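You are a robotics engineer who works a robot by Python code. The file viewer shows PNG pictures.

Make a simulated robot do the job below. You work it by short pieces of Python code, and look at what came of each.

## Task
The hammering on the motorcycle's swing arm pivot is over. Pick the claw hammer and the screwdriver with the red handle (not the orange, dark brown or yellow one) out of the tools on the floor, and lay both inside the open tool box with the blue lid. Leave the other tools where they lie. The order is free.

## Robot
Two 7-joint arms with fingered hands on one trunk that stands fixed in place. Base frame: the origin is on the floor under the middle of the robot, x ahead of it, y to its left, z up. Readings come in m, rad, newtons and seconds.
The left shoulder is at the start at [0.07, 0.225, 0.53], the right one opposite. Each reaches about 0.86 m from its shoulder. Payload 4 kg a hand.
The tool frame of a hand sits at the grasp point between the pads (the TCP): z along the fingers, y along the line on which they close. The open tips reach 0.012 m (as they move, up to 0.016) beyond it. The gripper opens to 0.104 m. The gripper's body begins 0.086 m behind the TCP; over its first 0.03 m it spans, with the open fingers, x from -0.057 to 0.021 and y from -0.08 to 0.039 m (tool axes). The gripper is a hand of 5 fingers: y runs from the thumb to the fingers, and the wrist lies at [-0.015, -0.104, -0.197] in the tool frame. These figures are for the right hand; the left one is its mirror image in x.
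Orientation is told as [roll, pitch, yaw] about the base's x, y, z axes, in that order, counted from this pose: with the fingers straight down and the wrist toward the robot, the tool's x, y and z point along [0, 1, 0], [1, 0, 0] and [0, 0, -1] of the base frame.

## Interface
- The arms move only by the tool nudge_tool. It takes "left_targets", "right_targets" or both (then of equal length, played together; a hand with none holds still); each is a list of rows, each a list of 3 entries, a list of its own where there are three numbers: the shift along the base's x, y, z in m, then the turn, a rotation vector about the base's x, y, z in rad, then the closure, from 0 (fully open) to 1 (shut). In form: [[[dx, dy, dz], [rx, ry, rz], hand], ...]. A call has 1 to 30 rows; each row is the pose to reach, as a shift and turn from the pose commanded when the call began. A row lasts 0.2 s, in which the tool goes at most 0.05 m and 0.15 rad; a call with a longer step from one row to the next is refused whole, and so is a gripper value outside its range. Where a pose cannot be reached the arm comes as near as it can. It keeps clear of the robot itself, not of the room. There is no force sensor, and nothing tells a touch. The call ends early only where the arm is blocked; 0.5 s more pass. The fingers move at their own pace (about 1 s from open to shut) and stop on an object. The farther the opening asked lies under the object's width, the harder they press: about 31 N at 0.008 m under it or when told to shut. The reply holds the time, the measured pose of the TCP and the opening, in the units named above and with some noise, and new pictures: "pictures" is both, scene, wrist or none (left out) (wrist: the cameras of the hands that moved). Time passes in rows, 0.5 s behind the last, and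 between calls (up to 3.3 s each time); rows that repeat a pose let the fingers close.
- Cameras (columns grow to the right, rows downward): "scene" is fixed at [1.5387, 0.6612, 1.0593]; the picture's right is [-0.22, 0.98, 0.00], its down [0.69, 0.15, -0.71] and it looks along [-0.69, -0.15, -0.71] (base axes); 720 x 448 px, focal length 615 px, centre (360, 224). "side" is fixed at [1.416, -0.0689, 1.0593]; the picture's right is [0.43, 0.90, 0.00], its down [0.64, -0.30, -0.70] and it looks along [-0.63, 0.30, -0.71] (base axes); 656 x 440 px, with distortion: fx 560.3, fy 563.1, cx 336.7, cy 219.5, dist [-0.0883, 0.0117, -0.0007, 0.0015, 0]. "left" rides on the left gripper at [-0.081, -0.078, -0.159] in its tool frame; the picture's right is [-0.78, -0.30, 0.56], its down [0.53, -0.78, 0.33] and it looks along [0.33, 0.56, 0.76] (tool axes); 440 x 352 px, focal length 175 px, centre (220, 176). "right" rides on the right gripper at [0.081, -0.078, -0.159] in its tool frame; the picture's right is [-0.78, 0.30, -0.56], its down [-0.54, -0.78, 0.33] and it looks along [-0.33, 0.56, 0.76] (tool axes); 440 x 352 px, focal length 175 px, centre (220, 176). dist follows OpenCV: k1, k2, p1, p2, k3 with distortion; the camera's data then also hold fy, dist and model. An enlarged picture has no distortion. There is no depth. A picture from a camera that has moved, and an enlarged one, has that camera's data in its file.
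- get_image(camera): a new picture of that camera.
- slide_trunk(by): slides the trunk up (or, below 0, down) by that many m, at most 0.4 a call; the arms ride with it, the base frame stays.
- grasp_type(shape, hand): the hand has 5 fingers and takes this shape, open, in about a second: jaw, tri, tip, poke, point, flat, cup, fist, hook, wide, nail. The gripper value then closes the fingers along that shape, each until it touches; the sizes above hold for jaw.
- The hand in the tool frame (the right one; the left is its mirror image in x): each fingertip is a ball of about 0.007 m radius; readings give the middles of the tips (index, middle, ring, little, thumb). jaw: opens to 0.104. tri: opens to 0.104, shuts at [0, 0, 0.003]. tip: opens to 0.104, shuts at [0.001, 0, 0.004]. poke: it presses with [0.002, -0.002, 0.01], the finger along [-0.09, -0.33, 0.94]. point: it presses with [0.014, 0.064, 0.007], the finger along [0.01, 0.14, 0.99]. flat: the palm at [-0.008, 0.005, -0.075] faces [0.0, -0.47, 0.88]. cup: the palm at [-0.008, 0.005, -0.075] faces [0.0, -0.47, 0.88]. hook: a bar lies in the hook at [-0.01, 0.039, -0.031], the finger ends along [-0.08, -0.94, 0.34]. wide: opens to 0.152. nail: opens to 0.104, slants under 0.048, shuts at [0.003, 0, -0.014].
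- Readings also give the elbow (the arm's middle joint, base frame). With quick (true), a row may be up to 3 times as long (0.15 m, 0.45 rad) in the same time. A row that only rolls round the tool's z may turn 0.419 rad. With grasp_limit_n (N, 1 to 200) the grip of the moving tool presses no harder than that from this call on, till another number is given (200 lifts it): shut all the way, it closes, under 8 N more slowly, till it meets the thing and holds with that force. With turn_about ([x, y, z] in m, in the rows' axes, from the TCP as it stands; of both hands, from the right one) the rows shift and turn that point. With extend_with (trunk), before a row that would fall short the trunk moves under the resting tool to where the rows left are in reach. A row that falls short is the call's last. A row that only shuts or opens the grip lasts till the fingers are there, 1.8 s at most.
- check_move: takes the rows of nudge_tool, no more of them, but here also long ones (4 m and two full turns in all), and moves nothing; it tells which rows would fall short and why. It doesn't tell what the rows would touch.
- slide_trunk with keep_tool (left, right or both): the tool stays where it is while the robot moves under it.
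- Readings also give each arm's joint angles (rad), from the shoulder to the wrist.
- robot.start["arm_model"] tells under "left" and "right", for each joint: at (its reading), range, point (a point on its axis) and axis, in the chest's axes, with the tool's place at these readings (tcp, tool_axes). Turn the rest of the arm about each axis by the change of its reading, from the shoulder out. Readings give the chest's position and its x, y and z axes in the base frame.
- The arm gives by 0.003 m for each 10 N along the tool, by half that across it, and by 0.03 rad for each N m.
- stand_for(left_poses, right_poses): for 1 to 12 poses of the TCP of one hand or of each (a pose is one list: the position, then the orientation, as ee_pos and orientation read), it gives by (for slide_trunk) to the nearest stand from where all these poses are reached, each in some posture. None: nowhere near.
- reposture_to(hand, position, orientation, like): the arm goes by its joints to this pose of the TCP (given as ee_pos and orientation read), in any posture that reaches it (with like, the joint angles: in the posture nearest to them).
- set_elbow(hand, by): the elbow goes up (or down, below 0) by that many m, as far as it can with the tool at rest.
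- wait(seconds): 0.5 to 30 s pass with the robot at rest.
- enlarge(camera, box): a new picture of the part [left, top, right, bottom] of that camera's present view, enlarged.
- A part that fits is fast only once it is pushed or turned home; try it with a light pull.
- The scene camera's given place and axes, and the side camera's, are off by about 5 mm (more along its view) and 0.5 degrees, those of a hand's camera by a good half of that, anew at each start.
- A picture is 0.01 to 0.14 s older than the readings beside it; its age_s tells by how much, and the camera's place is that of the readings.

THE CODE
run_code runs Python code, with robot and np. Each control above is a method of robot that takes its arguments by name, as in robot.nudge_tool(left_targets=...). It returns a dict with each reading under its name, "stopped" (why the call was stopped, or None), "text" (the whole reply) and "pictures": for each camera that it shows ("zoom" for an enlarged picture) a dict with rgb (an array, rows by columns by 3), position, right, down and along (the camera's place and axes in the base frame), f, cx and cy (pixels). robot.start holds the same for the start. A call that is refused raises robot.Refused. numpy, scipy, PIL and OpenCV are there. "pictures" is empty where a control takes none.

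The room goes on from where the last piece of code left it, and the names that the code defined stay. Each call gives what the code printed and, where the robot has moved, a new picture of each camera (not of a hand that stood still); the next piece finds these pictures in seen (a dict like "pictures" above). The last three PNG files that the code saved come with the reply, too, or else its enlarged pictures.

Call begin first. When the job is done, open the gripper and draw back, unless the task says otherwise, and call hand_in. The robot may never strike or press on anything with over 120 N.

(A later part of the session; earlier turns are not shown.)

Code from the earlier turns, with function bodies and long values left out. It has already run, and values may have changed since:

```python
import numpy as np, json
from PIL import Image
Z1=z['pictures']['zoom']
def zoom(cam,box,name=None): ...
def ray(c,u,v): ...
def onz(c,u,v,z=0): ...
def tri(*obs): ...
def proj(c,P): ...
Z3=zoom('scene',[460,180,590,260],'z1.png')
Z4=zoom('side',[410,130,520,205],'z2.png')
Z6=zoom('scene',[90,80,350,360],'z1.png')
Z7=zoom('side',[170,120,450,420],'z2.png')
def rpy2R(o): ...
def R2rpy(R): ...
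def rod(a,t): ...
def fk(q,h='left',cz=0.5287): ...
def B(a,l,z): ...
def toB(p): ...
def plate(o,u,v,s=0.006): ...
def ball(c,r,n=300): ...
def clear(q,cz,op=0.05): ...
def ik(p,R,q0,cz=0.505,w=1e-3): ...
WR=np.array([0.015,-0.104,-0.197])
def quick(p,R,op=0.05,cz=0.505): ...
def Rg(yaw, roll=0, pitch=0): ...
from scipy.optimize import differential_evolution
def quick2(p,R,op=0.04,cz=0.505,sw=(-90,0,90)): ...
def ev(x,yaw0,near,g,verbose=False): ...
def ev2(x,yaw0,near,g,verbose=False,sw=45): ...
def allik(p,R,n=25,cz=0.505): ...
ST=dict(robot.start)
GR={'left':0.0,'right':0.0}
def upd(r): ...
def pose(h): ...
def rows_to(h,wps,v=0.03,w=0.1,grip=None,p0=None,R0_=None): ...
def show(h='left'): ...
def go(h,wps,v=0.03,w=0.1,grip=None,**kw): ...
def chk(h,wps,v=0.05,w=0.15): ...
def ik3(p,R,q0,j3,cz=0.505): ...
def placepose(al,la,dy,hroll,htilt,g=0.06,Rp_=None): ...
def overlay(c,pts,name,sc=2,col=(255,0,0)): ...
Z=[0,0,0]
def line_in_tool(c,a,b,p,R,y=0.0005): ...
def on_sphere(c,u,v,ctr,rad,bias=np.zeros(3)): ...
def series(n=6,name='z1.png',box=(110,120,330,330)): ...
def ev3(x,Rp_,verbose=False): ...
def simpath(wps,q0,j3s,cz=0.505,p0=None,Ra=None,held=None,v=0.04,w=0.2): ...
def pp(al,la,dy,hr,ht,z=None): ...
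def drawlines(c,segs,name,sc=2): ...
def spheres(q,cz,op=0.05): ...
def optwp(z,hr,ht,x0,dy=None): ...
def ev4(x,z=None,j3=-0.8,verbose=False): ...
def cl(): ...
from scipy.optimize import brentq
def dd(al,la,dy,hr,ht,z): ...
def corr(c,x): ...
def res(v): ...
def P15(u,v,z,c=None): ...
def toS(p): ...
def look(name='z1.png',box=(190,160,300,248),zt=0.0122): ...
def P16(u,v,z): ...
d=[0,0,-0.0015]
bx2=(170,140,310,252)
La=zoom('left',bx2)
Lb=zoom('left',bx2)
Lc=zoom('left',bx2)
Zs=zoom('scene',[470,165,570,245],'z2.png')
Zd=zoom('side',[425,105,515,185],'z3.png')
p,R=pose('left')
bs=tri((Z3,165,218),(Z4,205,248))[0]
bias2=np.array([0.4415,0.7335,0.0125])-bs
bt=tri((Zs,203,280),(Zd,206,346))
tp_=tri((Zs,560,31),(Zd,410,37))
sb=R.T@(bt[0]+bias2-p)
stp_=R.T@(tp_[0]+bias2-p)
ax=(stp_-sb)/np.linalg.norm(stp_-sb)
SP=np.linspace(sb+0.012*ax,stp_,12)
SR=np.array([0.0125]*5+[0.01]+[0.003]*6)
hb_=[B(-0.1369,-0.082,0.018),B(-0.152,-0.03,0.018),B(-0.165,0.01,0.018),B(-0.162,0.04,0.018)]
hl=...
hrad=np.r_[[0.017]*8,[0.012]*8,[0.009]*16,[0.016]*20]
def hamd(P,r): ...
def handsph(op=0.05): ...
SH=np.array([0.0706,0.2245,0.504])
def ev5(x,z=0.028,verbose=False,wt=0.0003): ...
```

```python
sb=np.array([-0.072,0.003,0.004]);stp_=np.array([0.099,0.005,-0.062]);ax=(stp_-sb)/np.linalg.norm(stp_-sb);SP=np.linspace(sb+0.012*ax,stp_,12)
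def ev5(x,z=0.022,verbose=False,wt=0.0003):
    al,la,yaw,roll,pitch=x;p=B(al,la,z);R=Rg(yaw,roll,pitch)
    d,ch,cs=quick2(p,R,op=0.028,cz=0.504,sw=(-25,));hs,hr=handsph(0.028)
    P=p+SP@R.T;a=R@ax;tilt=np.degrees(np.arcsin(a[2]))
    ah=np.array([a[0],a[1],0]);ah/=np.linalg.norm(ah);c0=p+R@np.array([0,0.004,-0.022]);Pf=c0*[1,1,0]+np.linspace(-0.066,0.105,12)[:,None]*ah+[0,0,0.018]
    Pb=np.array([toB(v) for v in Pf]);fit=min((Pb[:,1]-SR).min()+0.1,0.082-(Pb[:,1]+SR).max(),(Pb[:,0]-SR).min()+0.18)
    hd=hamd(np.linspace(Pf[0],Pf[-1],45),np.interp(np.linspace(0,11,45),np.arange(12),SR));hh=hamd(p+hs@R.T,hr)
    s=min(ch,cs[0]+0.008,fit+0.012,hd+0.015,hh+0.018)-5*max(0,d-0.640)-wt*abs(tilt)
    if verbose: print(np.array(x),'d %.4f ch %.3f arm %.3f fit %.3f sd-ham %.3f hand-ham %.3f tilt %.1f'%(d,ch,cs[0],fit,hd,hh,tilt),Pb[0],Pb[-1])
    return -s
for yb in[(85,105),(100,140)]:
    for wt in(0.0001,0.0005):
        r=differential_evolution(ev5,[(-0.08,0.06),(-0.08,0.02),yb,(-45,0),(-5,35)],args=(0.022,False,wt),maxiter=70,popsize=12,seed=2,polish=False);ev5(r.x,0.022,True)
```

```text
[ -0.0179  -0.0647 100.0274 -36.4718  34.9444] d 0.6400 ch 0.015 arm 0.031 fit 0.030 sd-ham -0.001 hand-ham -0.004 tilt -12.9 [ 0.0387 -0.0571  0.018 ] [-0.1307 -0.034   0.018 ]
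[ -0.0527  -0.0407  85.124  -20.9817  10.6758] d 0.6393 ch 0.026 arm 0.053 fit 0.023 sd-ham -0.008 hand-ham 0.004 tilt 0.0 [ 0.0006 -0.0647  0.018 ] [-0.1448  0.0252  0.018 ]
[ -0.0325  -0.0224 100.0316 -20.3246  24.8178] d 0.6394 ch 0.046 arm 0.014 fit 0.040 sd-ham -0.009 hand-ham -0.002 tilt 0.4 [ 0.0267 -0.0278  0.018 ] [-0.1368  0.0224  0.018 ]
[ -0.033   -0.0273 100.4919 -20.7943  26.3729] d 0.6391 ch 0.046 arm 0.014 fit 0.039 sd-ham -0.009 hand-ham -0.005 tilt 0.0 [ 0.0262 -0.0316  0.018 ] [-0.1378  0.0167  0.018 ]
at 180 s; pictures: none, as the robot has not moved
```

```python
def ev6(x,z=0.022,verbose=False):
    al,la,yaw,roll,pitch=x;p=B(al,la,z);R=Rg(yaw,roll,pitch)
    d,ch,cs=quick2(p,R,op=0.028,cz=0.504,sw=(-15,));hs,hr=handsph(0.028)
    a=R@ax;tilt=np.degrees(np.arcsin(a[2]))
    ah=np.array([a[0],a[1],0]);ah/=np.linalg.norm(ah);c0=p+R@np.array([0,0.004,-0.022]);Pf=c0*[1,1,0]+np.linspace(-0.066,0.105,12)[:,None]*ah+[0,0,0.018]
    Pb=np.array([toB(v) for v in Pf]);fit=min((Pb[:,1]-SR).min()+0.1,0.082-(Pb[:,1]+SR).max(),(Pb[:,0]-SR).min()+0.18)
    hd=hamd(Pf[:6],SR[:6]);hh=hamd(p+hs@R.T,hr);hc=hamd(p+SP@R.T,SR)
    s=min(ch,cs[0],fit+0.012,hd+0.018,hh+0.018,hc+0.022)-5*max(0,d-0.6385)-0.0005*abs(tilt-6)
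    if verbose: print(np.array(x),'d %.4f ch %.3f arm %.3f fit %.3f handle-ham %.3f hand-ham %.3f held-ham %.3f tilt %.1f'%(d,ch,cs[0],fit,hd,hh,hc,tilt),Pb[0],Pb[-1])
    return -s
r=differential_evolution(ev6,[(-0.08,0.06),(-0.08,0.02),(60,110),(-45,0),(-10,35)],maxiter=80,popsize=12,seed=2,polish=False);ev6(r.x,0.022,True);XS=r.x.copy()
```

```text
[ -0.0586  -0.043   78.6311 -15.6075  13.2721] d 0.6382 ch 0.028 arm 0.039 fit 0.013 handle-ham 0.007 hand-ham 0.007 held-ham 0.016 tilt 5.2 [-0.007  -0.0744  0.018 ] [-0.1391  0.0342  0.018 ]
at 180 s; pictures: none, as the robot has not moved
```

```python
Rf=Rg(79,-15.6,13.3)
WA=[((0.43,0.74,0.15),Rg(13,18,-2)),((0.48,0.60,0.30),Rg(25,3,0)),((0.55,0.47,0.41),Rg(35,-8,0))]
WB=[(B(-0.04,-0.04,0.41),Rg(60,-15,0))]
WC=[(B(-0.0,-0.04,0.28),Rg(75,-15.6,8)),(B(-0.015,-0.04,0.18),Rf),(B(-0.025,-0.04,0.12),Rf),(B(-0.04,-0.041,0.075),Rf),(B(-0.05,-0.042,0.045),Rf),(B(-0.0586,-0.042,0.022),Rf)]
simpath(WA+WB+WC,ST['left_joint angles'],[-1.1]*10,cz=0.504,held=SP)
c=chk('left',WA)
assert 'every row' in c['text']
r=go('left',WA[:1],v=0.012,w=0.05)
assert 0.007<ST['left_grip_width']<0.02
r=go('left',WA[1:],v=0.018,w=0.06);print(ST['left_fingertips'])
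La=zoom('left',bx2,'z1.png')
Zs=zoom('scene',[340,130,640,330],'z2.png')
```

```text
[0.43 0.74 0.15] q [ 0.54  1.57 -1.1   1.25  1.29 -0.35  0.15] err 0.0000 j6max 0.35 arm 0.112/45 held 0.065
[0.48 0.6  0.3 ] q [ 1.05  1.63 -1.1   1.67  1.21 -0.98  0.6 ] err 0.0000 j6max 0.98 arm 0.112/45 held 0.092
[0.55 0.47 0.41] q [ 1.43  1.34 -1.1   1.75  1.13 -1.44  1.01] err 0.0000 j6max 1.44 arm 0.172/35 held 0.131
[0.7098 0.1004 0.41  ] q [ 1.5   0.14 -1.1   1.09  0.55 -1.87  1.76] err 0.0000 j6max 1.89 arm 0.074/35 held 0.081
[0.7457 0.1181 0.28  ] q [ 1.37  0.04 -1.1   0.72  0.52 -1.65  1.96] err 0.0000 j6max 1.83 arm 0.087/12 held 0.097
[0.7322 0.1115 0.18  ] q [ 1.22  0.03 -1.1   0.68  0.52 -1.51  2.08] err 0.0000 j6max 1.61 arm 0.034/14 held 0.067
[0.7232 0.1071 0.12  ] q [ 1.14 -0.01 -1.1   0.59  0.47 -1.4   2.1 ] err 0.0000 j6max 1.46 arm 0.018/14 held 0.024
[0.7102 0.0996 0.075 ] q [ 1.07 -0.05 -1.1   0.52  0.42 -1.32  2.13] err 0.0000 j6max 1.36 arm 0.019/14 held 0.020
[0.7017 0.0942 0.045 ] q [ 1.04 -0.1  -1.1   0.43  0.39 -1.24  2.14] err 0.0000 j6max 1.24 arm 0.029/34 held 0.019
[0.694  0.0904 0.022 ] q [ 1.03 -0.14 -1.1   0.33  0.37 -1.17  2.15] err 0.0000 j6max 1.17 arm 0.029/34 held 0.019
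every row is in reach
left fingertips at the last pose, as now bent (base frame): [[0.558, 0.472, 0.41], [0.54, 0.481, 0.469], [0.528, 0.495, 0.472], [0.519, 0.504, 0.475], [0.545, 0.464, 0.41]]
left p [0.4312 0.7402 0.151 ] rpy [17.9 -1.7 13.1] w 0.0116 q [ 0.75  1.56 -1.31  1.25  1.29 -0.35  0.15] elbow [0.088  0.5534 0.4951] cz 0.508 clear 0.117/45  
left p [0.5495 0.4679 0.4099] rpy [-7.7 -0.3 34.7] w 0.0116 q [ 1.23  1.31 -0.86  1.76  1.07 -1.49  0.99] elbow [0.1683 0.5406 0.4878] cz 0.508 clear 0.172/38  
[[-0.0017, 0.0074, 0.0018], [0.0078, -0.0014, -0.0587], [0.0252, -0.0035, -0.065], [0.037, -0.0062, -0.0693], [-0.0011, -0.008, 0.001]]
at 187 s; pictures: scene, left, side, z1.png, z2.png
```

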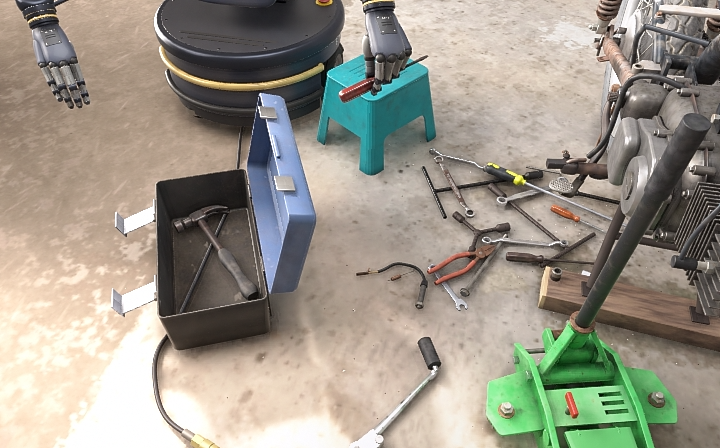

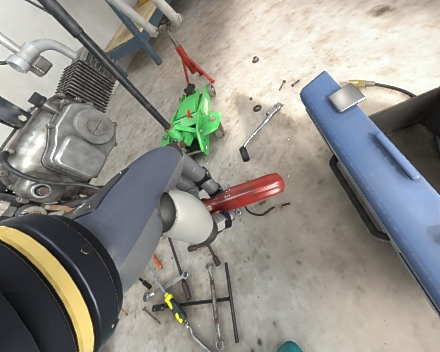

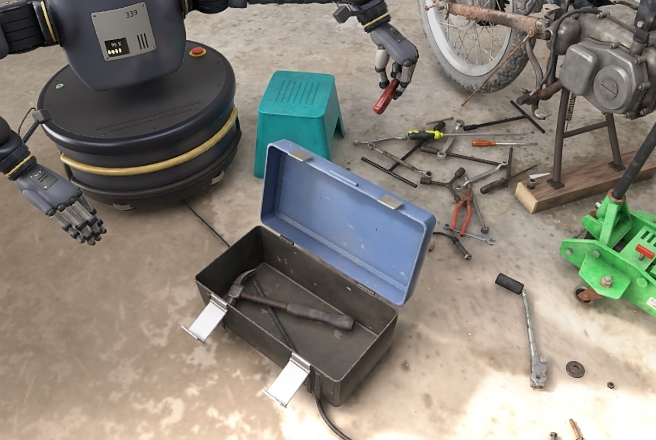

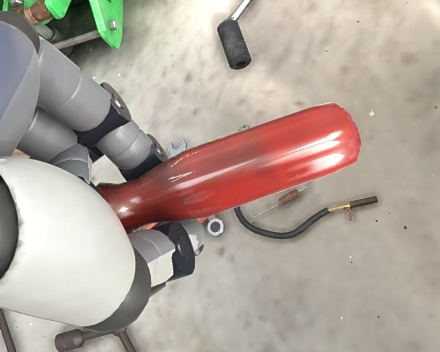

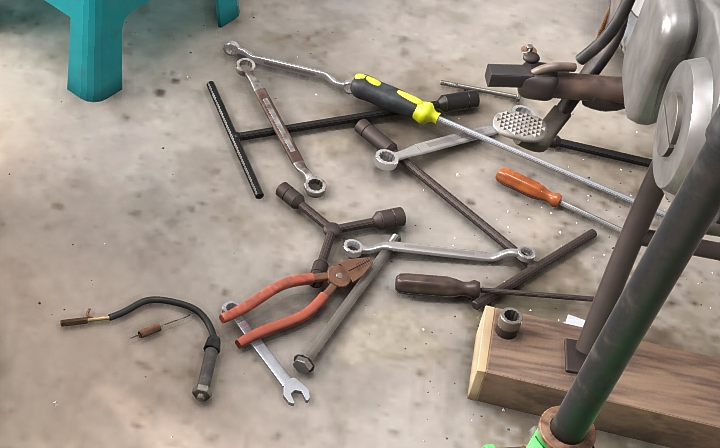

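```python
def wp(z,la=-0.041,d=0.637,R=None):
    R=Rf if R is None else R
    al=brentq(lambda a:np.linalg.norm(B(a,la,z)+R@WR-SH)-d,-0.2,0.2);return B(al,la,z),R
WC=[(B(0.0,-0.04,0.28),Rg(75,-15.6,8)),wp(0.19,d=0.633),wp(0.15,d=0.636),wp(0.12),wp(0.09),wp(0.06,d=0.638),wp(0.04,d=0.638),wp(0.024,-0.042,d=0.6385)]
print([toB(w_[0]) for w_ in WC])
simpath(WB+WC,ST['left_joint angles'],[-1.2]*9,cz=0.504,held=SP)
c=chk('left',WB+WC)
assert 'every row' in c['text']
r=go('left',WB,v=0.02,w=0.06)
assert 0.007<ST['left_grip_width']<0.02 and not ST['stopped']
for w_ in WC[:4]:
    r=go('left',[w_],v=0.015,w=0.05)
    if ST['stopped'] or cl()<0.018 or ST['left_grip_width']<0.007: break
La=zoom('left',(110,60,410,300),'z1.png')
Zs=zoom('scene',[120,80,340,350],'z2.png')
Zd=zoom('side',[190,200,410,350],'z3.png')
```

```text
[array([ 0.  , -0.04,  0.28]), array([ 0.0083, -0.041 ,  0.19  ]), array([ 0.0014, -0.041 ,  0.15  ]), array([-0.0078, -0.041 ,  0.12  ]), array([-0.0206, -0.041 ,  0.09  ]), array([-0.0344, -0.041 ,  0.06  ]), array([-0.046, -0.041,  0.04 ]), array([-0.0564, -0.042 ,  0.024 ])]
[0.7098 0.1004 0.41  ] q [ 1.55  0.17 -1.2   1.09  0.66 -1.83  1.81] err 0.0000 j6max 1.85 arm 0.074/35 held 0.080
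[0.7457 0.1181 0.28  ] q [ 1.4   0.06 -1.2   0.72  0.62 -1.63  1.99] err 0.0000 j6max 1.80 arm 0.093/13 held 0.097
[0.7536 0.1209 0.19  ] q [ 1.31 -0.04 -1.2   0.45  0.65 -1.4   2.01] err 0.0000 j6max 1.56 arm 0.060/14 held 0.076
[0.7474 0.1178 0.15  ] q [ 1.26 -0.07 -1.2   0.38  0.62 -1.32  2.02] err 0.0000 j6max 1.37 arm 0.045/14 held 0.041
[0.7391 0.1138 0.12  ] q [ 1.21 -0.09 -1.2   0.36  0.59 -1.28  2.04] err 0.0000 j6max 1.28 arm 0.037/14 held 0.023
[0.7276 0.1081 0.09  ] q [ 1.16 -0.1  -1.2   0.36  0.56 -1.24  2.08] err 0.0000 j6max 1.24 arm 0.032/14 held 0.020
[0.7153 0.102  0.06  ] q [ 1.11 -0.12 -1.2   0.33  0.52 -1.2   2.11] err 0.0000 j6max 1.20 arm 0.030/34 held 0.020
[0.7049 0.0969 0.04  ] q [ 1.08 -0.13 -1.2   0.33  0.5  -1.18  2.14] err 0.0000 j6max 1.18 arm 0.030/33 held 0.020
[0.696  0.0914 0.024 ] q [ 1.05 -0.14 -1.2   0.31  0.47 -1.15  2.16] err 0.0000 j6max 1.15 arm 0.029/33 held 0.019
every row is in reach
left fingertips at the last pose, as now bent (base frame): [[0.699, 0.098, 0.021], [0.674, 0.107, 0.078], [0.656, 0.109, 0.08], [0.643, 0.11, 0.081], [0.695, 0.084, 0.026]]
left p [0.7076 0.0996 0.4097] rpy [-15.3   0.2  60. ] w 0.0116 q [ 1.49  0.16 -1.11  1.11  0.56 -1.86  1.78] elbow [0.3958 0.2573 0.4924] cz 0.512 clear 0.140/8  
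left p [0.7474 0.1218 0.2815] rpy [-15.8   7.8  75.2] w 0.0083 q [ 1.35  0.03 -1.07  0.71  0.48 -1.64  1.95] elbow [0.3938 0.216  0.4474] cz 0.512 clear 0.090/12  
left p [0.7538 0.1197 0.1892] rpy [-15.3  13.3  78.9] w 0.0060 q [ 1.31 -0.08 -1.16  0.35  0.61 -1.36  1.98] elbow [0.3883 0.181  0.4356] cz 0.513 clear 0.070/14
at 196 s; pictures: scene, left, side, z1.png, z2.png, z3.png
```

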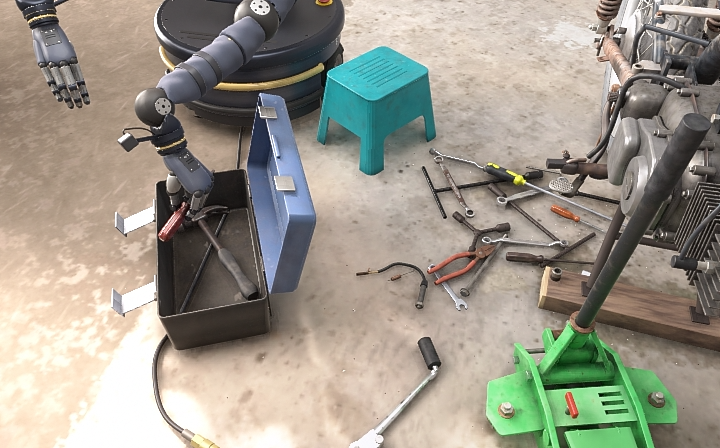

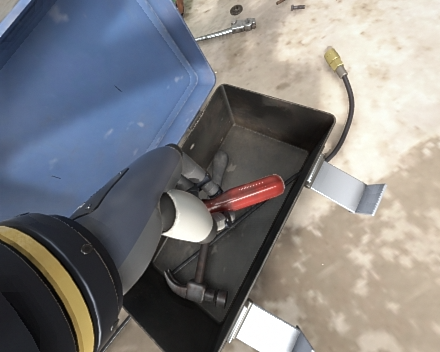

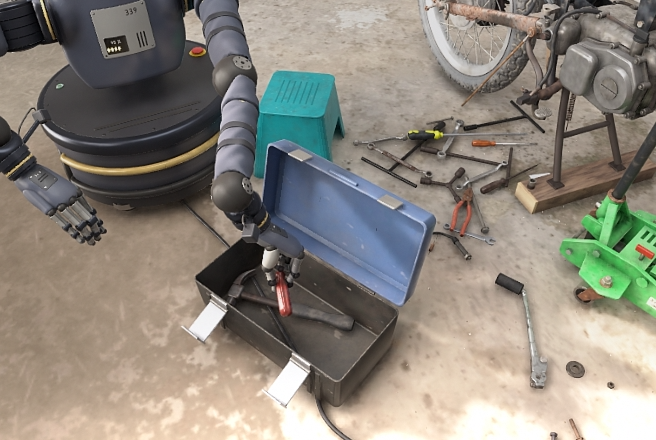

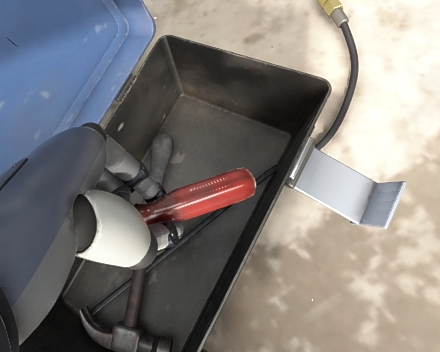

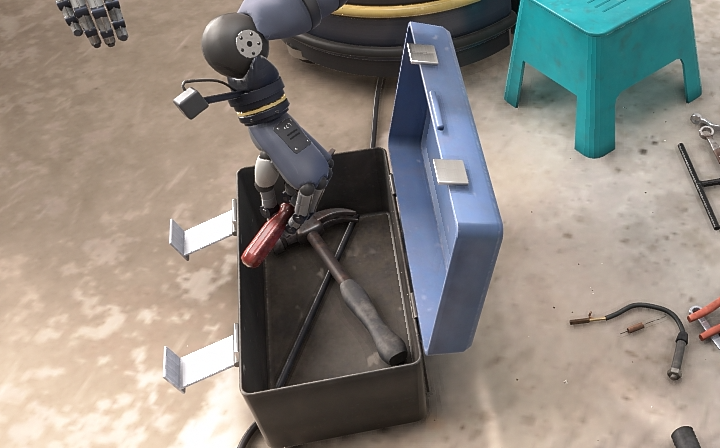

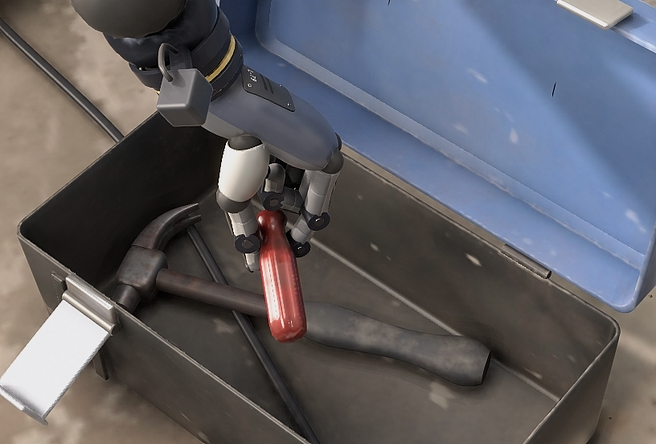

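```python
p,R=pose('left');print(ST['left_fingertips'],ST['trunk travel left (down, up)'])
b3=tri((Zs,250,261),(Zd,289,333),(La,252,181));print(b3,toB(b3[0]),R.T@(b3[0]-p),'model',toB(p+R@sb))
n3=tri((Zs,285,213),(Zd,271,226),(La,150,214));print(toB(n3[0]),R.T@(n3[0]-p))
print('rim',toB(tri((Zs,243,393),(Zd,560,470))[0]) if 0 else '', toB(onz(La,270,215,0.12)),toB(onz(La,210,325,0.12)))
```

```text
[[-0.0009, 0.0074, 0.0034], [0.0078, -0.0014, -0.0587], [0.0252, -0.0035, -0.065], [0.037, -0.0062, -0.0693], [-0.0022, -0.0093, 0.0024]] [-0.007, 0.933]
(array([0.8188, 0.1055, 0.1934]), [0.008147956324294573, 0.006344538192120036, 0.0028162893568460623]) [ 0.0601 -0.0836  0.1934] [-0.0652 -0.0023  0.0139] model [ 0.068  -0.0798  0.2032]
[ 0.0046 -0.0367  0.2104] [ 0.0003 -0.0027 -0.022 ]
rim  [ 0.0565 -0.1111  0.12  ] [-0.0549 -0.1075  0.12  ]
at 196 s; pictures: none, as the robot has not moved
```

```python
r=upd(robot.slide_trunk(by=-0.007,keep_tool='left'));show()
Rf=Rg(82,-16.5,14)
WC=[wp(0.15,-0.037,d=0.635),wp(0.12,-0.037,d=0.636),wp(0.09,-0.038),wp(0.065,-0.039,d=0.638),wp(0.045,-0.04,d=0.638)]
print([toB(w_[0]) for w_ in WC])
simpath(WC,ST['left_joint angles'],[-1.2]*9,cz=0.504,held=SP)
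for w_ in WC:
    r=go('left',[w_],v=0.01,w=0.04)
    if ST['stopped'] or cl()<0.012: break
La=zoom('left',(110,60,410,300),'z1.png')
Zs=zoom('scene',[120,80,340,350],'z2.png')
Zd=zoom('side',[190,200,410,350],'z3.png')
```

```text
left p [0.7538 0.1179 0.1896] rpy [-15.6  13.6  78.8] w 0.0069 q [ 1.32 -0.06 -1.23  0.39  0.68 -1.37  2.  ] elbow [0.3861 0.1886 0.4358] cz 0.508 clear 0.068/14  
[array([ 0.0031, -0.037 ,  0.15  ]), array([-0.0061, -0.037 ,  0.12  ]), array([-0.0184, -0.038 ,  0.09  ]), array([-0.0303, -0.039 ,  0.065 ]), array([-0.0426, -0.04  ,  0.045 ])]
[0.7471 0.1222 0.15  ] q [ 1.25 -0.05 -1.2   0.41  0.62 -1.34  2.08] err 0.0000 j6max 1.37 arm 0.041/14 held 0.046
[0.7388 0.1181 0.12  ] q [ 1.21 -0.07 -1.2   0.38  0.59 -1.29  2.11] err 0.0000 j6max 1.29 arm 0.032/14 held 0.030
[0.7283 0.1118 0.09  ] q [ 1.16 -0.09 -1.2   0.36  0.56 -1.25  2.13] err 0.0000 j6max 1.25 arm 0.031/14 held 0.026
[0.718  0.1056 0.065 ] q [ 1.12 -0.11 -1.2   0.33  0.53 -1.21  2.16] err 0.0000 j6max 1.21 arm 0.031/34 held 0.025
[0.7074 0.0993 0.045 ] q [ 1.08 -0.12 -1.2   0.33  0.51 -1.19  2.19] err 0.0000 j6max 1.19 arm 0.030/34 held 0.024
left p [0.747  0.1228 0.1499] rpy [-16.4  13.8  82.1] w 0.0067 q [ 1.26 -0.08 -1.23  0.35  0.65 -1.31  2.08] elbow [0.3851 0.1813 0.4168] cz 0.508 clear 0.050/14  
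left p [0.7402 0.1187 0.1188] rpy [-16.5  14.1  82.2] w 0.0067 q [ 1.24 -0.09 -1.36  0.33  0.75 -1.25  2.12] elbow [0.3795 0.18   0.4036] cz 0.504 clear 0.039/14  
left p [0.7277 0.111  0.0914] rpy [-16.5  14.1  82.2] w 0.0067 q [ 1.19 -0.09 -1.37  0.34  0.72 -1.23  2.16] elbow [0.3768 0.1756 0.3872] cz 0.504 clear 0.033/14  
left p [0.7187 0.1063 0.0642] rpy [-16.4  14.1  81.7] w 0.0067 q [ 1.15 -0.13 -1.37  0.29  0.7  -1.18  2.16] elbow [0.3681 0.1603 0.374 ] cz 0.504 clear 0.030/34  
left p [0.7077 0.0988 0.0446] rpy [-16.3  14.1  82.3] w 0.0067 q [ 1.12 -0.14 -1.38  0.29  0.68 -1.16  2.2 ] elbow [0.3615 0.1614 0.3656] cz 0.504 clear 0.030/34
at 203 s; pictures: scene, right, left, side, z1.png, z2.png, z3.png
```

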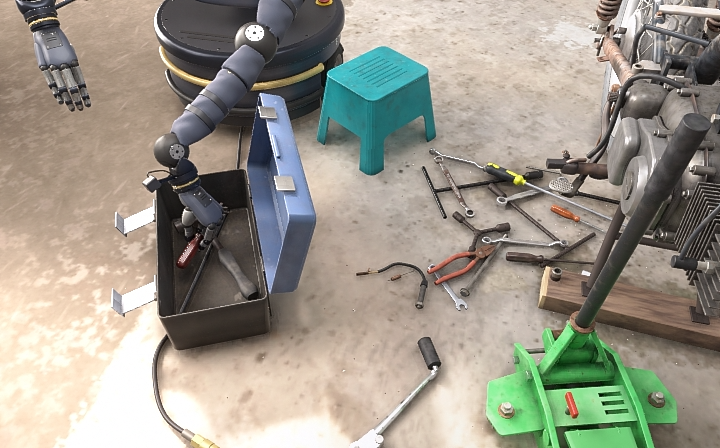

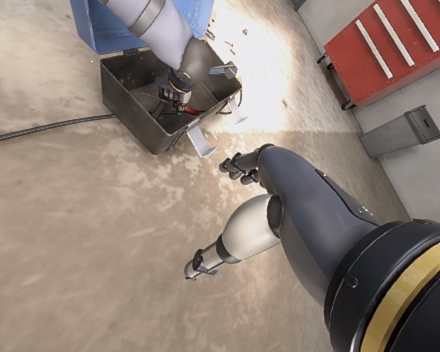

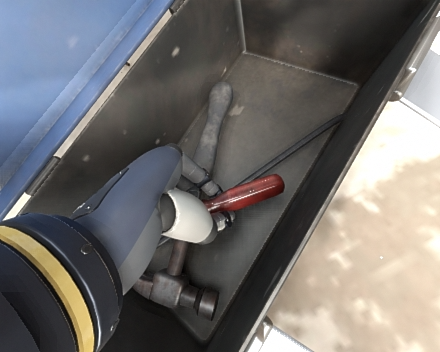

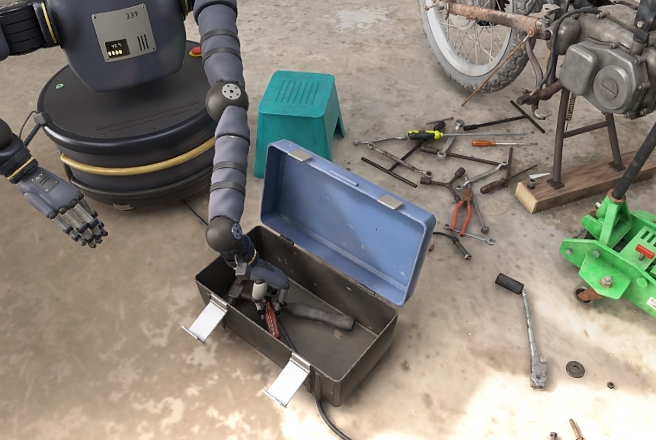

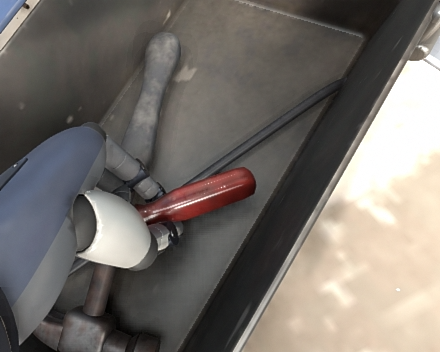

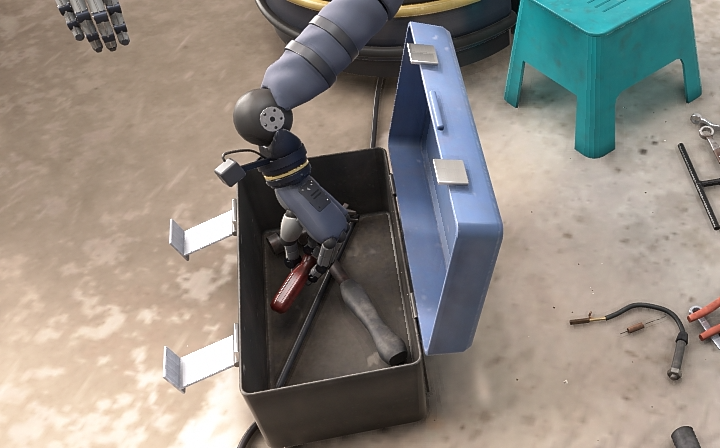

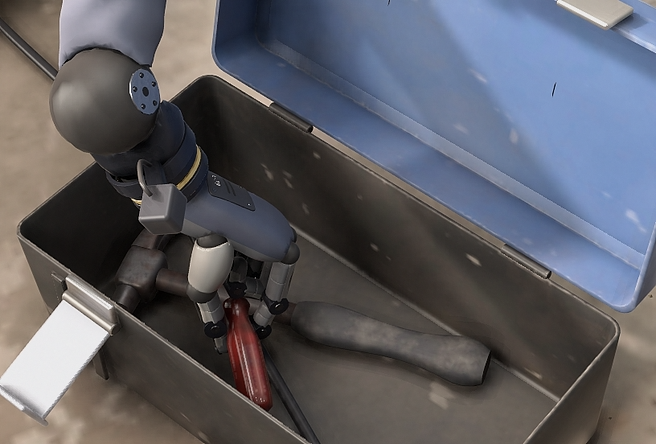

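```python
for w_ in [wp(0.032,-0.041,d=0.6385),wp(0.021,-0.042,d=0.639)]:
    r=go('left',[w_],v=0.004,w=0.04)
p,R=pose('left');print(toB(p),[toB(x) for x in p+np.array(ST['left_fingertips'])[[0,4]]@R.T])
La=zoom('left',(130,110,350,286))
rows=[[Z,Z,x] for x in(0.95,0.93,0.91,0.89,0.87,0.85,0.84,0.83,0.82,0.81,0.80,0.78,0.76,0.74,0.72,0.72,0.72)]
r=upd(robot.nudge_tool(left_targets=rows));GR['left']=0.72;show();print(ST['left_fingertips'])
Lb=zoom('left',(130,110,350,286))
Image.fromarray(np.hstack([La['rgb'],Lb['rgb']])).save('z1.png')
Zs=zoom('scene',[150,170,290,320],'z2.png')
Zd=zoom('side',[190,200,410,350],'z3.png')
```

```text
left p [0.6998 0.0955 0.0328] rpy [-16.6  13.8  81.6] w 0.0058 q [ 1.09 -0.11 -1.39  0.36  0.66 -1.17  2.25] elbow [0.3601 0.1672 0.3584] cz 0.504 clear 0.030/34  
left p [0.6932 0.0914 0.0222] rpy [-16.7  14.   82. ] w 0.0058 q [ 1.07 -0.14 -1.39  0.3   0.65 -1.14  2.26] elbow [0.3578 0.1583 0.3527] cz 0.504 clear 0.028/34  
[-0.0589 -0.0408  0.0222] [array([-0.0548, -0.037 ,  0.0181]), array([-0.0618, -0.0502,  0.0228])]
left p [0.6934 0.0889 0.0224] rpy [-16.8  14.1  82.2] w 0.0287 q [ 1.07 -0.14 -1.39  0.31  0.65 -1.14  2.26] elbow [0.3578 0.1583 0.3527] cz 0.504 clear 0.027/34  
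[[-0.0001, 0.0215, 0.0043], [0.0092, -0.0042, -0.0481], [0.0249, -0.0068, -0.0558], [0.0355, -0.0088, -0.0621], [0.0, -0.0218, 0.0034]]
at 209 s; pictures: scene, left, side, z1.png, z2.png, z3.png
```

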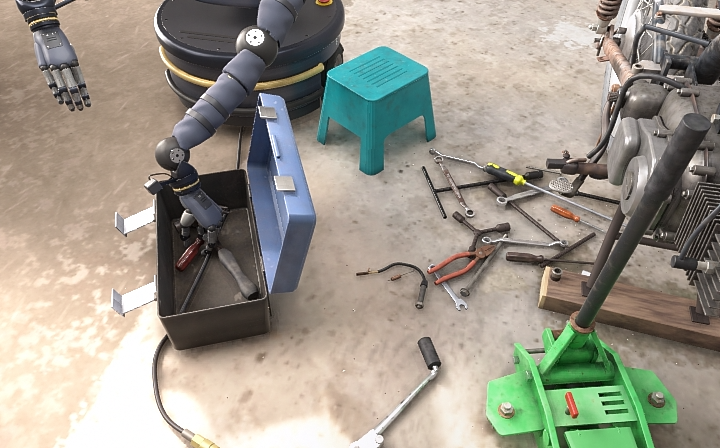

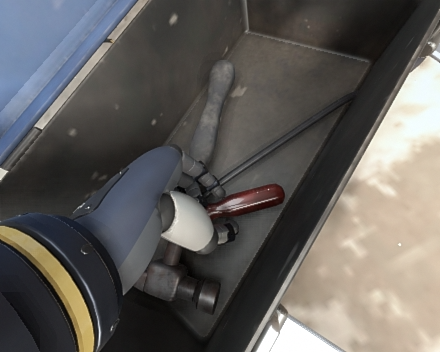

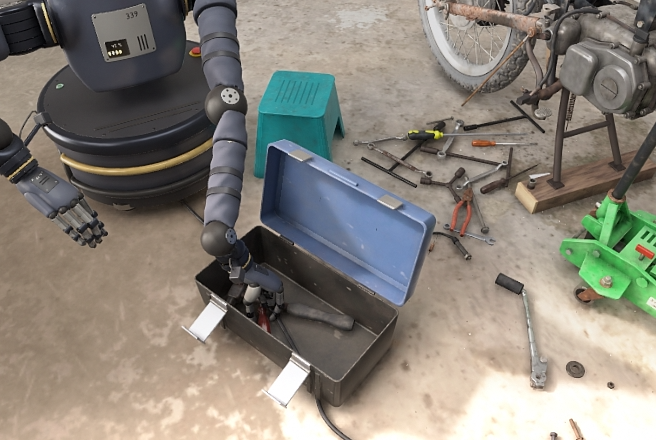

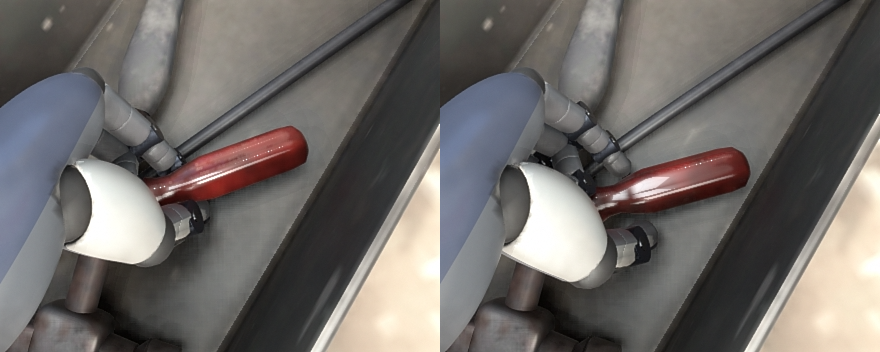

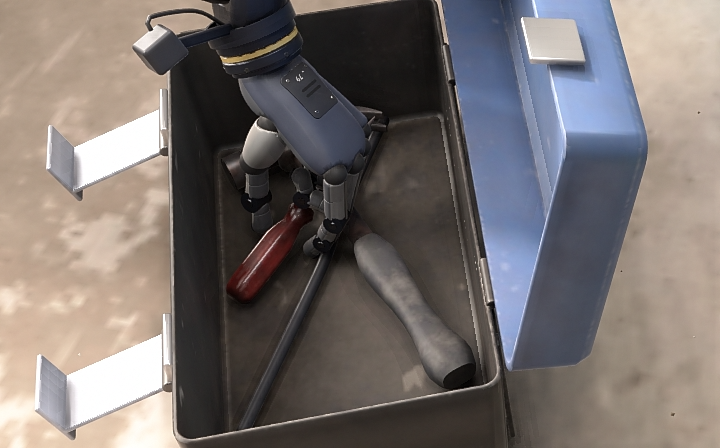

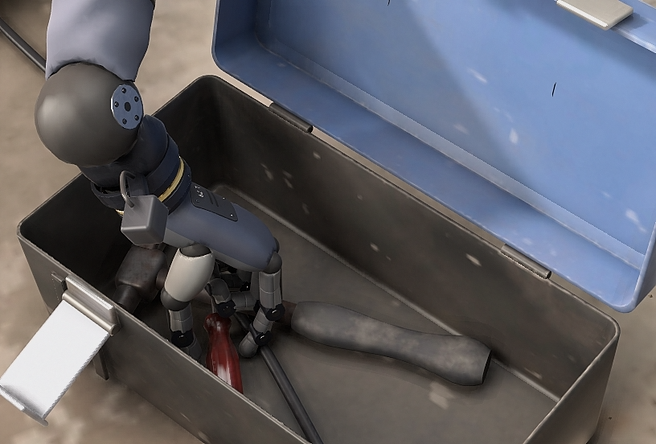

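```python
p,R=pose('left');pb=toB(p)
WU=[(B(pb[0]+0.004,-0.042,0.042),Rf),wp(0.065,-0.04,d=0.638),wp(0.09,-0.039,d=0.638),wp(0.12,-0.038),wp(0.16,-0.04,d=0.636),wp(0.22,-0.05,d=0.633)]
simpath(WU,ST['left_joint angles'],[-1.4]*9,cz=0.504)
for w_ in WU:
    r=go('left',[w_],v=0.01,w=0.04)
    if ST['stopped'] or cl()<0.010: break
La=zoom('left',(110,60,410,352),'z1.png')
Zs=zoom('scene',[150,170,290,320],'z2.png')
```

```text
[0.6965 0.0917 0.042 ] q [ 1.09 -0.06 -1.4   0.47  0.66 -1.23  2.29] err 0.0000 j6max 1.23 arm 0.028/34 held 9.000
[0.7176 0.1043 0.065 ] q [ 1.15 -0.11 -1.4   0.33  0.72 -1.19  2.19] err 0.0000 j6max 1.19 arm 0.030/34 held 9.000
[0.7292 0.1111 0.09  ] q [ 1.2  -0.1  -1.4   0.33  0.76 -1.22  2.16] err 0.0000 j6max 1.22 arm 0.034/34 held 9.000
[0.7397 0.1174 0.12  ] q [ 1.25 -0.07 -1.4   0.36  0.79 -1.26  2.13] err 0.0000 j6max 1.26 arm 0.037/14 held 9.000
[0.7501 0.1203 0.16  ] q [ 1.31 -0.06 -1.4   0.38  0.82 -1.32  2.1 ] err 0.0000 j6max 1.32 arm 0.043/14 held 9.000
[0.7557 0.1119 0.22  ] q [ 1.4  -0.04 -1.4   0.45  0.86 -1.42  2.09] err 0.0000 j6max 1.42 arm 0.067/14 held 9.000
left p [0.6959 0.093  0.0394] rpy [-16.3  14.   81.9] w 0.0307 q [ 1.09 -0.07 -1.38  0.45  0.65 -1.22  2.27] elbow [0.3643 0.1825 0.3565] cz 0.504 clear 0.029/34  
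left p [0.7174 0.1037 0.0658] rpy [-16.3  14.2  81.9] w 0.0308 q [ 1.15 -0.13 -1.34  0.29  0.68 -1.18  2.16] elbow [0.3713 0.1639 0.3761] cz 0.504 clear 0.029/34  
left p [0.7304 0.1108 0.0914] rpy [-16.7  13.9  82.3] w 0.0308 q [ 1.19 -0.12 -1.32  0.29  0.68 -1.21  2.14] elbow [0.3714 0.1656 0.3872] cz 0.504 clear 0.033/34  
left p [0.7396 0.119  0.1211] rpy [-16.7  13.9  81.8] w 0.0308 q [ 1.23 -0.07 -1.3   0.36  0.68 -1.27  2.12] elbow [0.3803 0.1808 0.4004] cz 0.504 clear 0.035/14  
left p [0.7509 0.119  0.1579] rpy [-16.2  14.   82. ] w 0.0308 q [ 1.29 -0.09 -1.26  0.32  0.7  -1.31  2.05] elbow [0.3852 0.1725 0.4203] cz 0.504 clear 0.051/35  
left p [0.7553 0.1126 0.2217] rpy [-16.5  13.8  82.2] w 0.0308 q [ 1.38 -0.05 -1.31  0.44  0.77 -1.44  2.08] elbow [0.3977 0.1884 0.4515] cz 0.507 clear 0.085/13
at 216 s; pictures: scene, left, side, z1.png, z2.png
```

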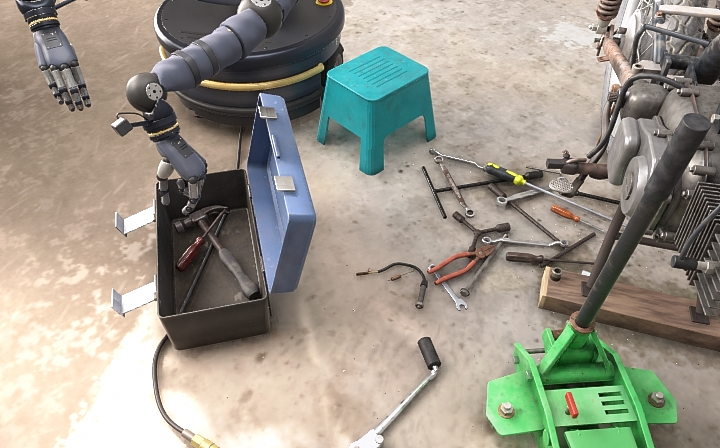

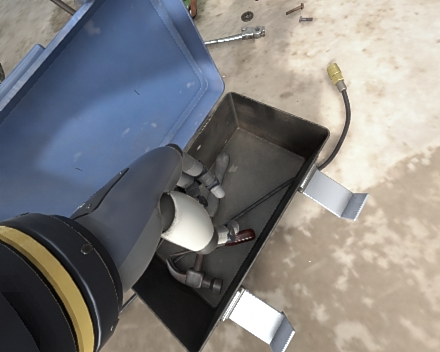

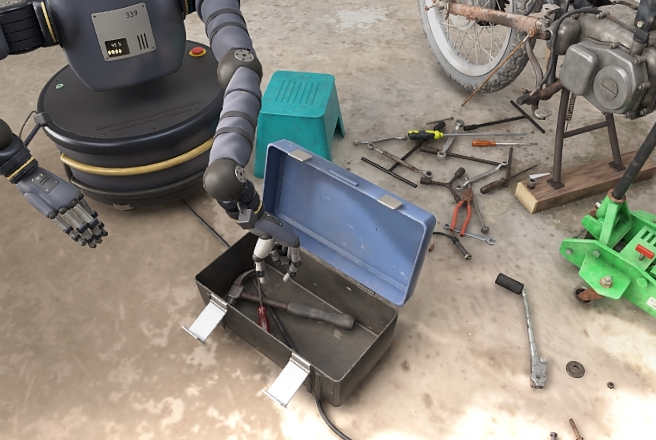

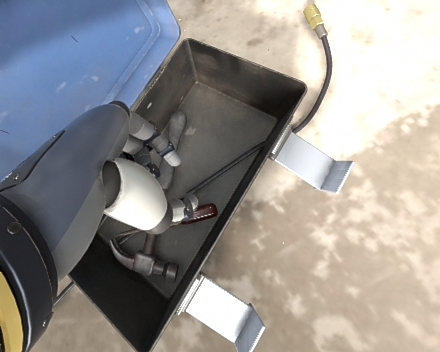

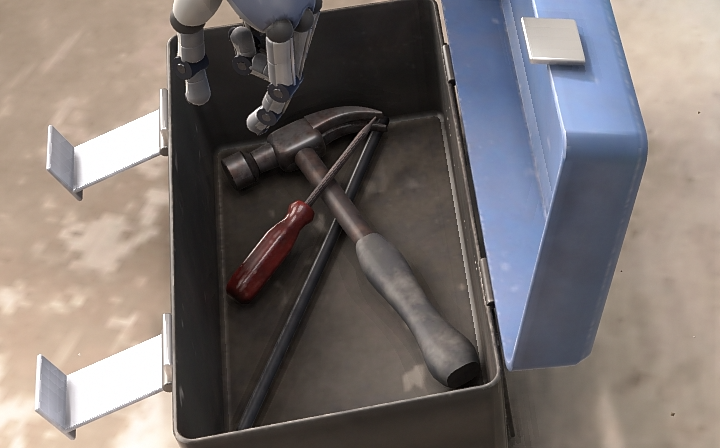

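```python
WE=[(B(-0.01,-0.05,0.31),Rg(70,-14,8)),(B(-0.04,-0.04,0.43),Rg(50,-12,0)),((0.53,0.47,0.43),Rg(15,-3,0)),((0.47,0.50,0.40),Rg(5,0,0))]
simpath(WE,ST['left_joint angles'],[-1.2]*9,cz=0.507)
c=chk('left',WE)
assert 'every row' in c['text']
r=go('left',WE[:2],v=0.025,w=0.08,grip=0.0)
r=go('left',WE[2:],v=0.025,w=0.08)
r=upd(robot.grasp_type(shape='jaw',hand='left'))
r=upd(robot.wait(seconds=2));show();show('right')
E1=zoom('scene',[340,130,640,330]);E2=zoom('scene',[90,80,350,360]);E3=zoom('side',[170,120,450,420])
Image.fromarray(np.hstack([Z1['rgb'],E1['rgb']])).save('z1.png')
Image.fromarray(np.hstack([Z6['rgb'],E2['rgb']])).save('z2.png')
Image.fromarray(np.hstack([Z7['rgb'],E3['rgb']])).save('z3.png')
```

```text
[0.7411 0.1047 0.31  ] q [ 1.44  0.05 -1.2   0.75  0.66 -1.65  1.9 ] err 0.0000 j6max 1.65 arm 0.088/13 held 9.000
[0.7098 0.1004 0.43  ] q [ 1.59  0.19 -1.2   1.1   0.72 -1.78  1.63] err 0.0000 j6max 1.78 arm 0.125/12 held 9.000
[0.53 0.47 0.43] q [ 1.57  1.4  -1.2   1.74  1.31 -1.37  0.6 ] err 0.0000 j6max 1.79 arm 0.094/35 held 9.000
[0.47 0.5  0.4 ] q [ 1.48  1.63 -1.2   1.85  1.45 -1.22  0.33] err 0.0000 j6max 1.30 arm 0.199/38 held 9.000
every row is in reach
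left fingertips at the last pose, as now bent (base frame): [[0.492, 0.502, 0.394], [0.465, 0.509, 0.446], [0.461, 0.524, 0.454], [0.458, 0.535, 0.46], [0.447, 0.498, 0.395]]
left p [0.7084 0.0994 0.4269] rpy [-11.8   0.   49.6] w 0.0981 q [ 1.67  0.22 -1.36  1.1   0.87 -1.72  1.69] elbow [0.3941 0.2766 0.5411] cz 0.506 clear 0.180/46  
left p [0.4712 0.4999 0.4009] rpy [-0.5  0.   5.6] w 0.0981 q [ 1.47  1.63 -1.18  1.85  1.45 -1.23  0.34] elbow [0.072  0.5555 0.5121] cz 0.504 clear 0.203/38  
left p [0.4714 0.4997 0.4011] rpy [-0.3  0.   5.6] w 0.0951 q [ 1.47  1.63 -1.18  1.85  1.45 -1.23  0.34] elbow [0.072  0.5555 0.5121] cz 0.504 clear 0.204/38  
right p [ 0.528  -0.2089  0.2944] rpy [ 0.1  0.1 42.6] w 0.1036 q [ 1.82  1.06 -1.92  1.93 -1.58  0.77 -3.  ] elbow [ 0.2411 -0.5019  0.5433] cz 0.504
at 227 s; pictures: scene, left, side, z1.png, z2.png, z3.png
```

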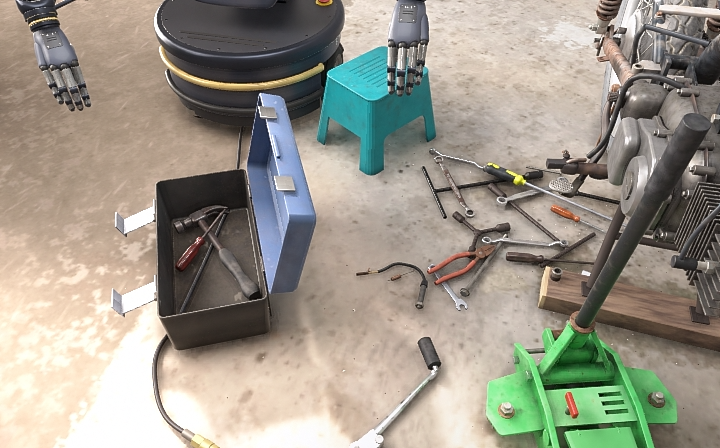

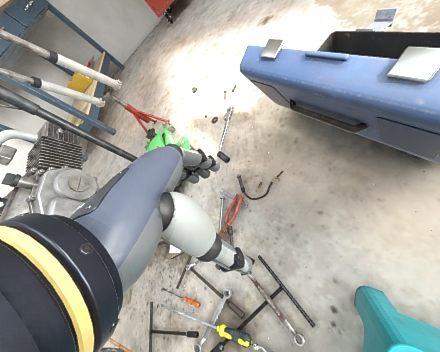

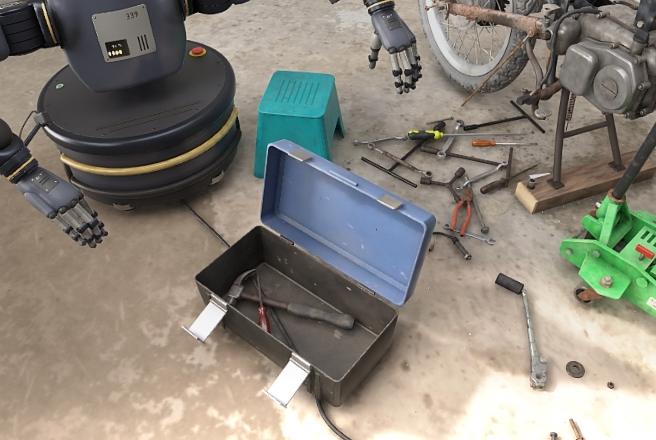

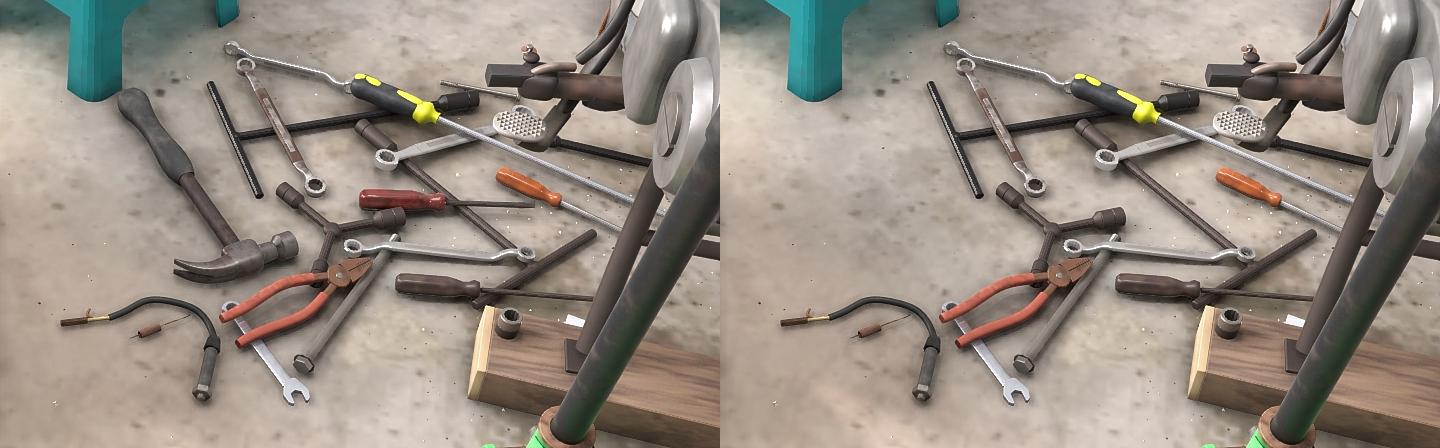

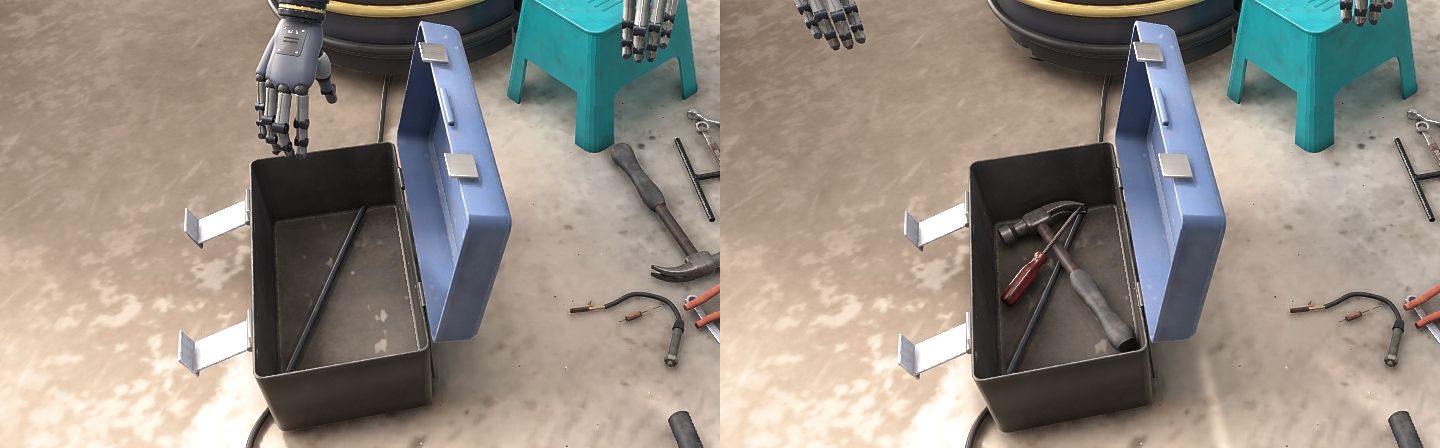

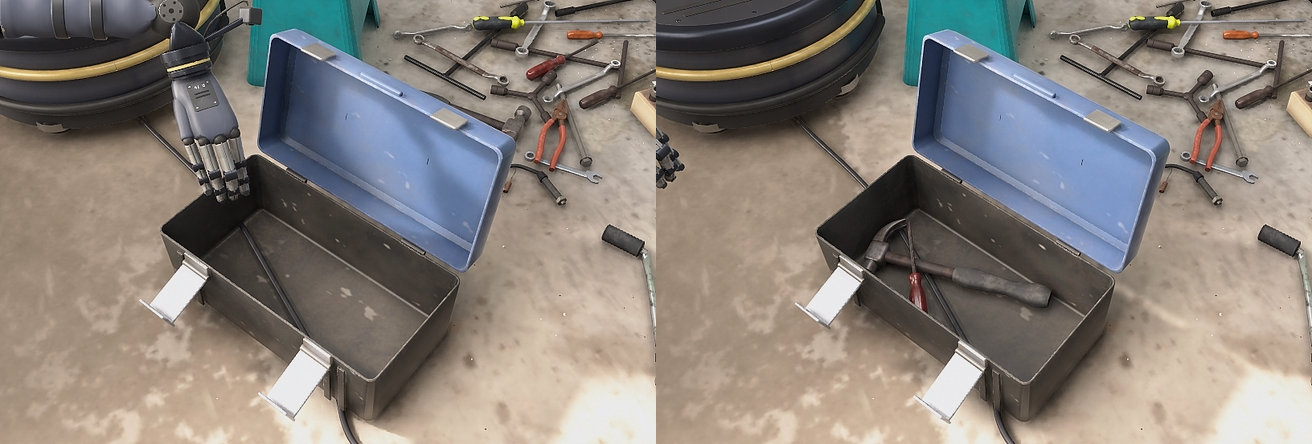

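Request:
hand_in()

```text
Handed in.
```

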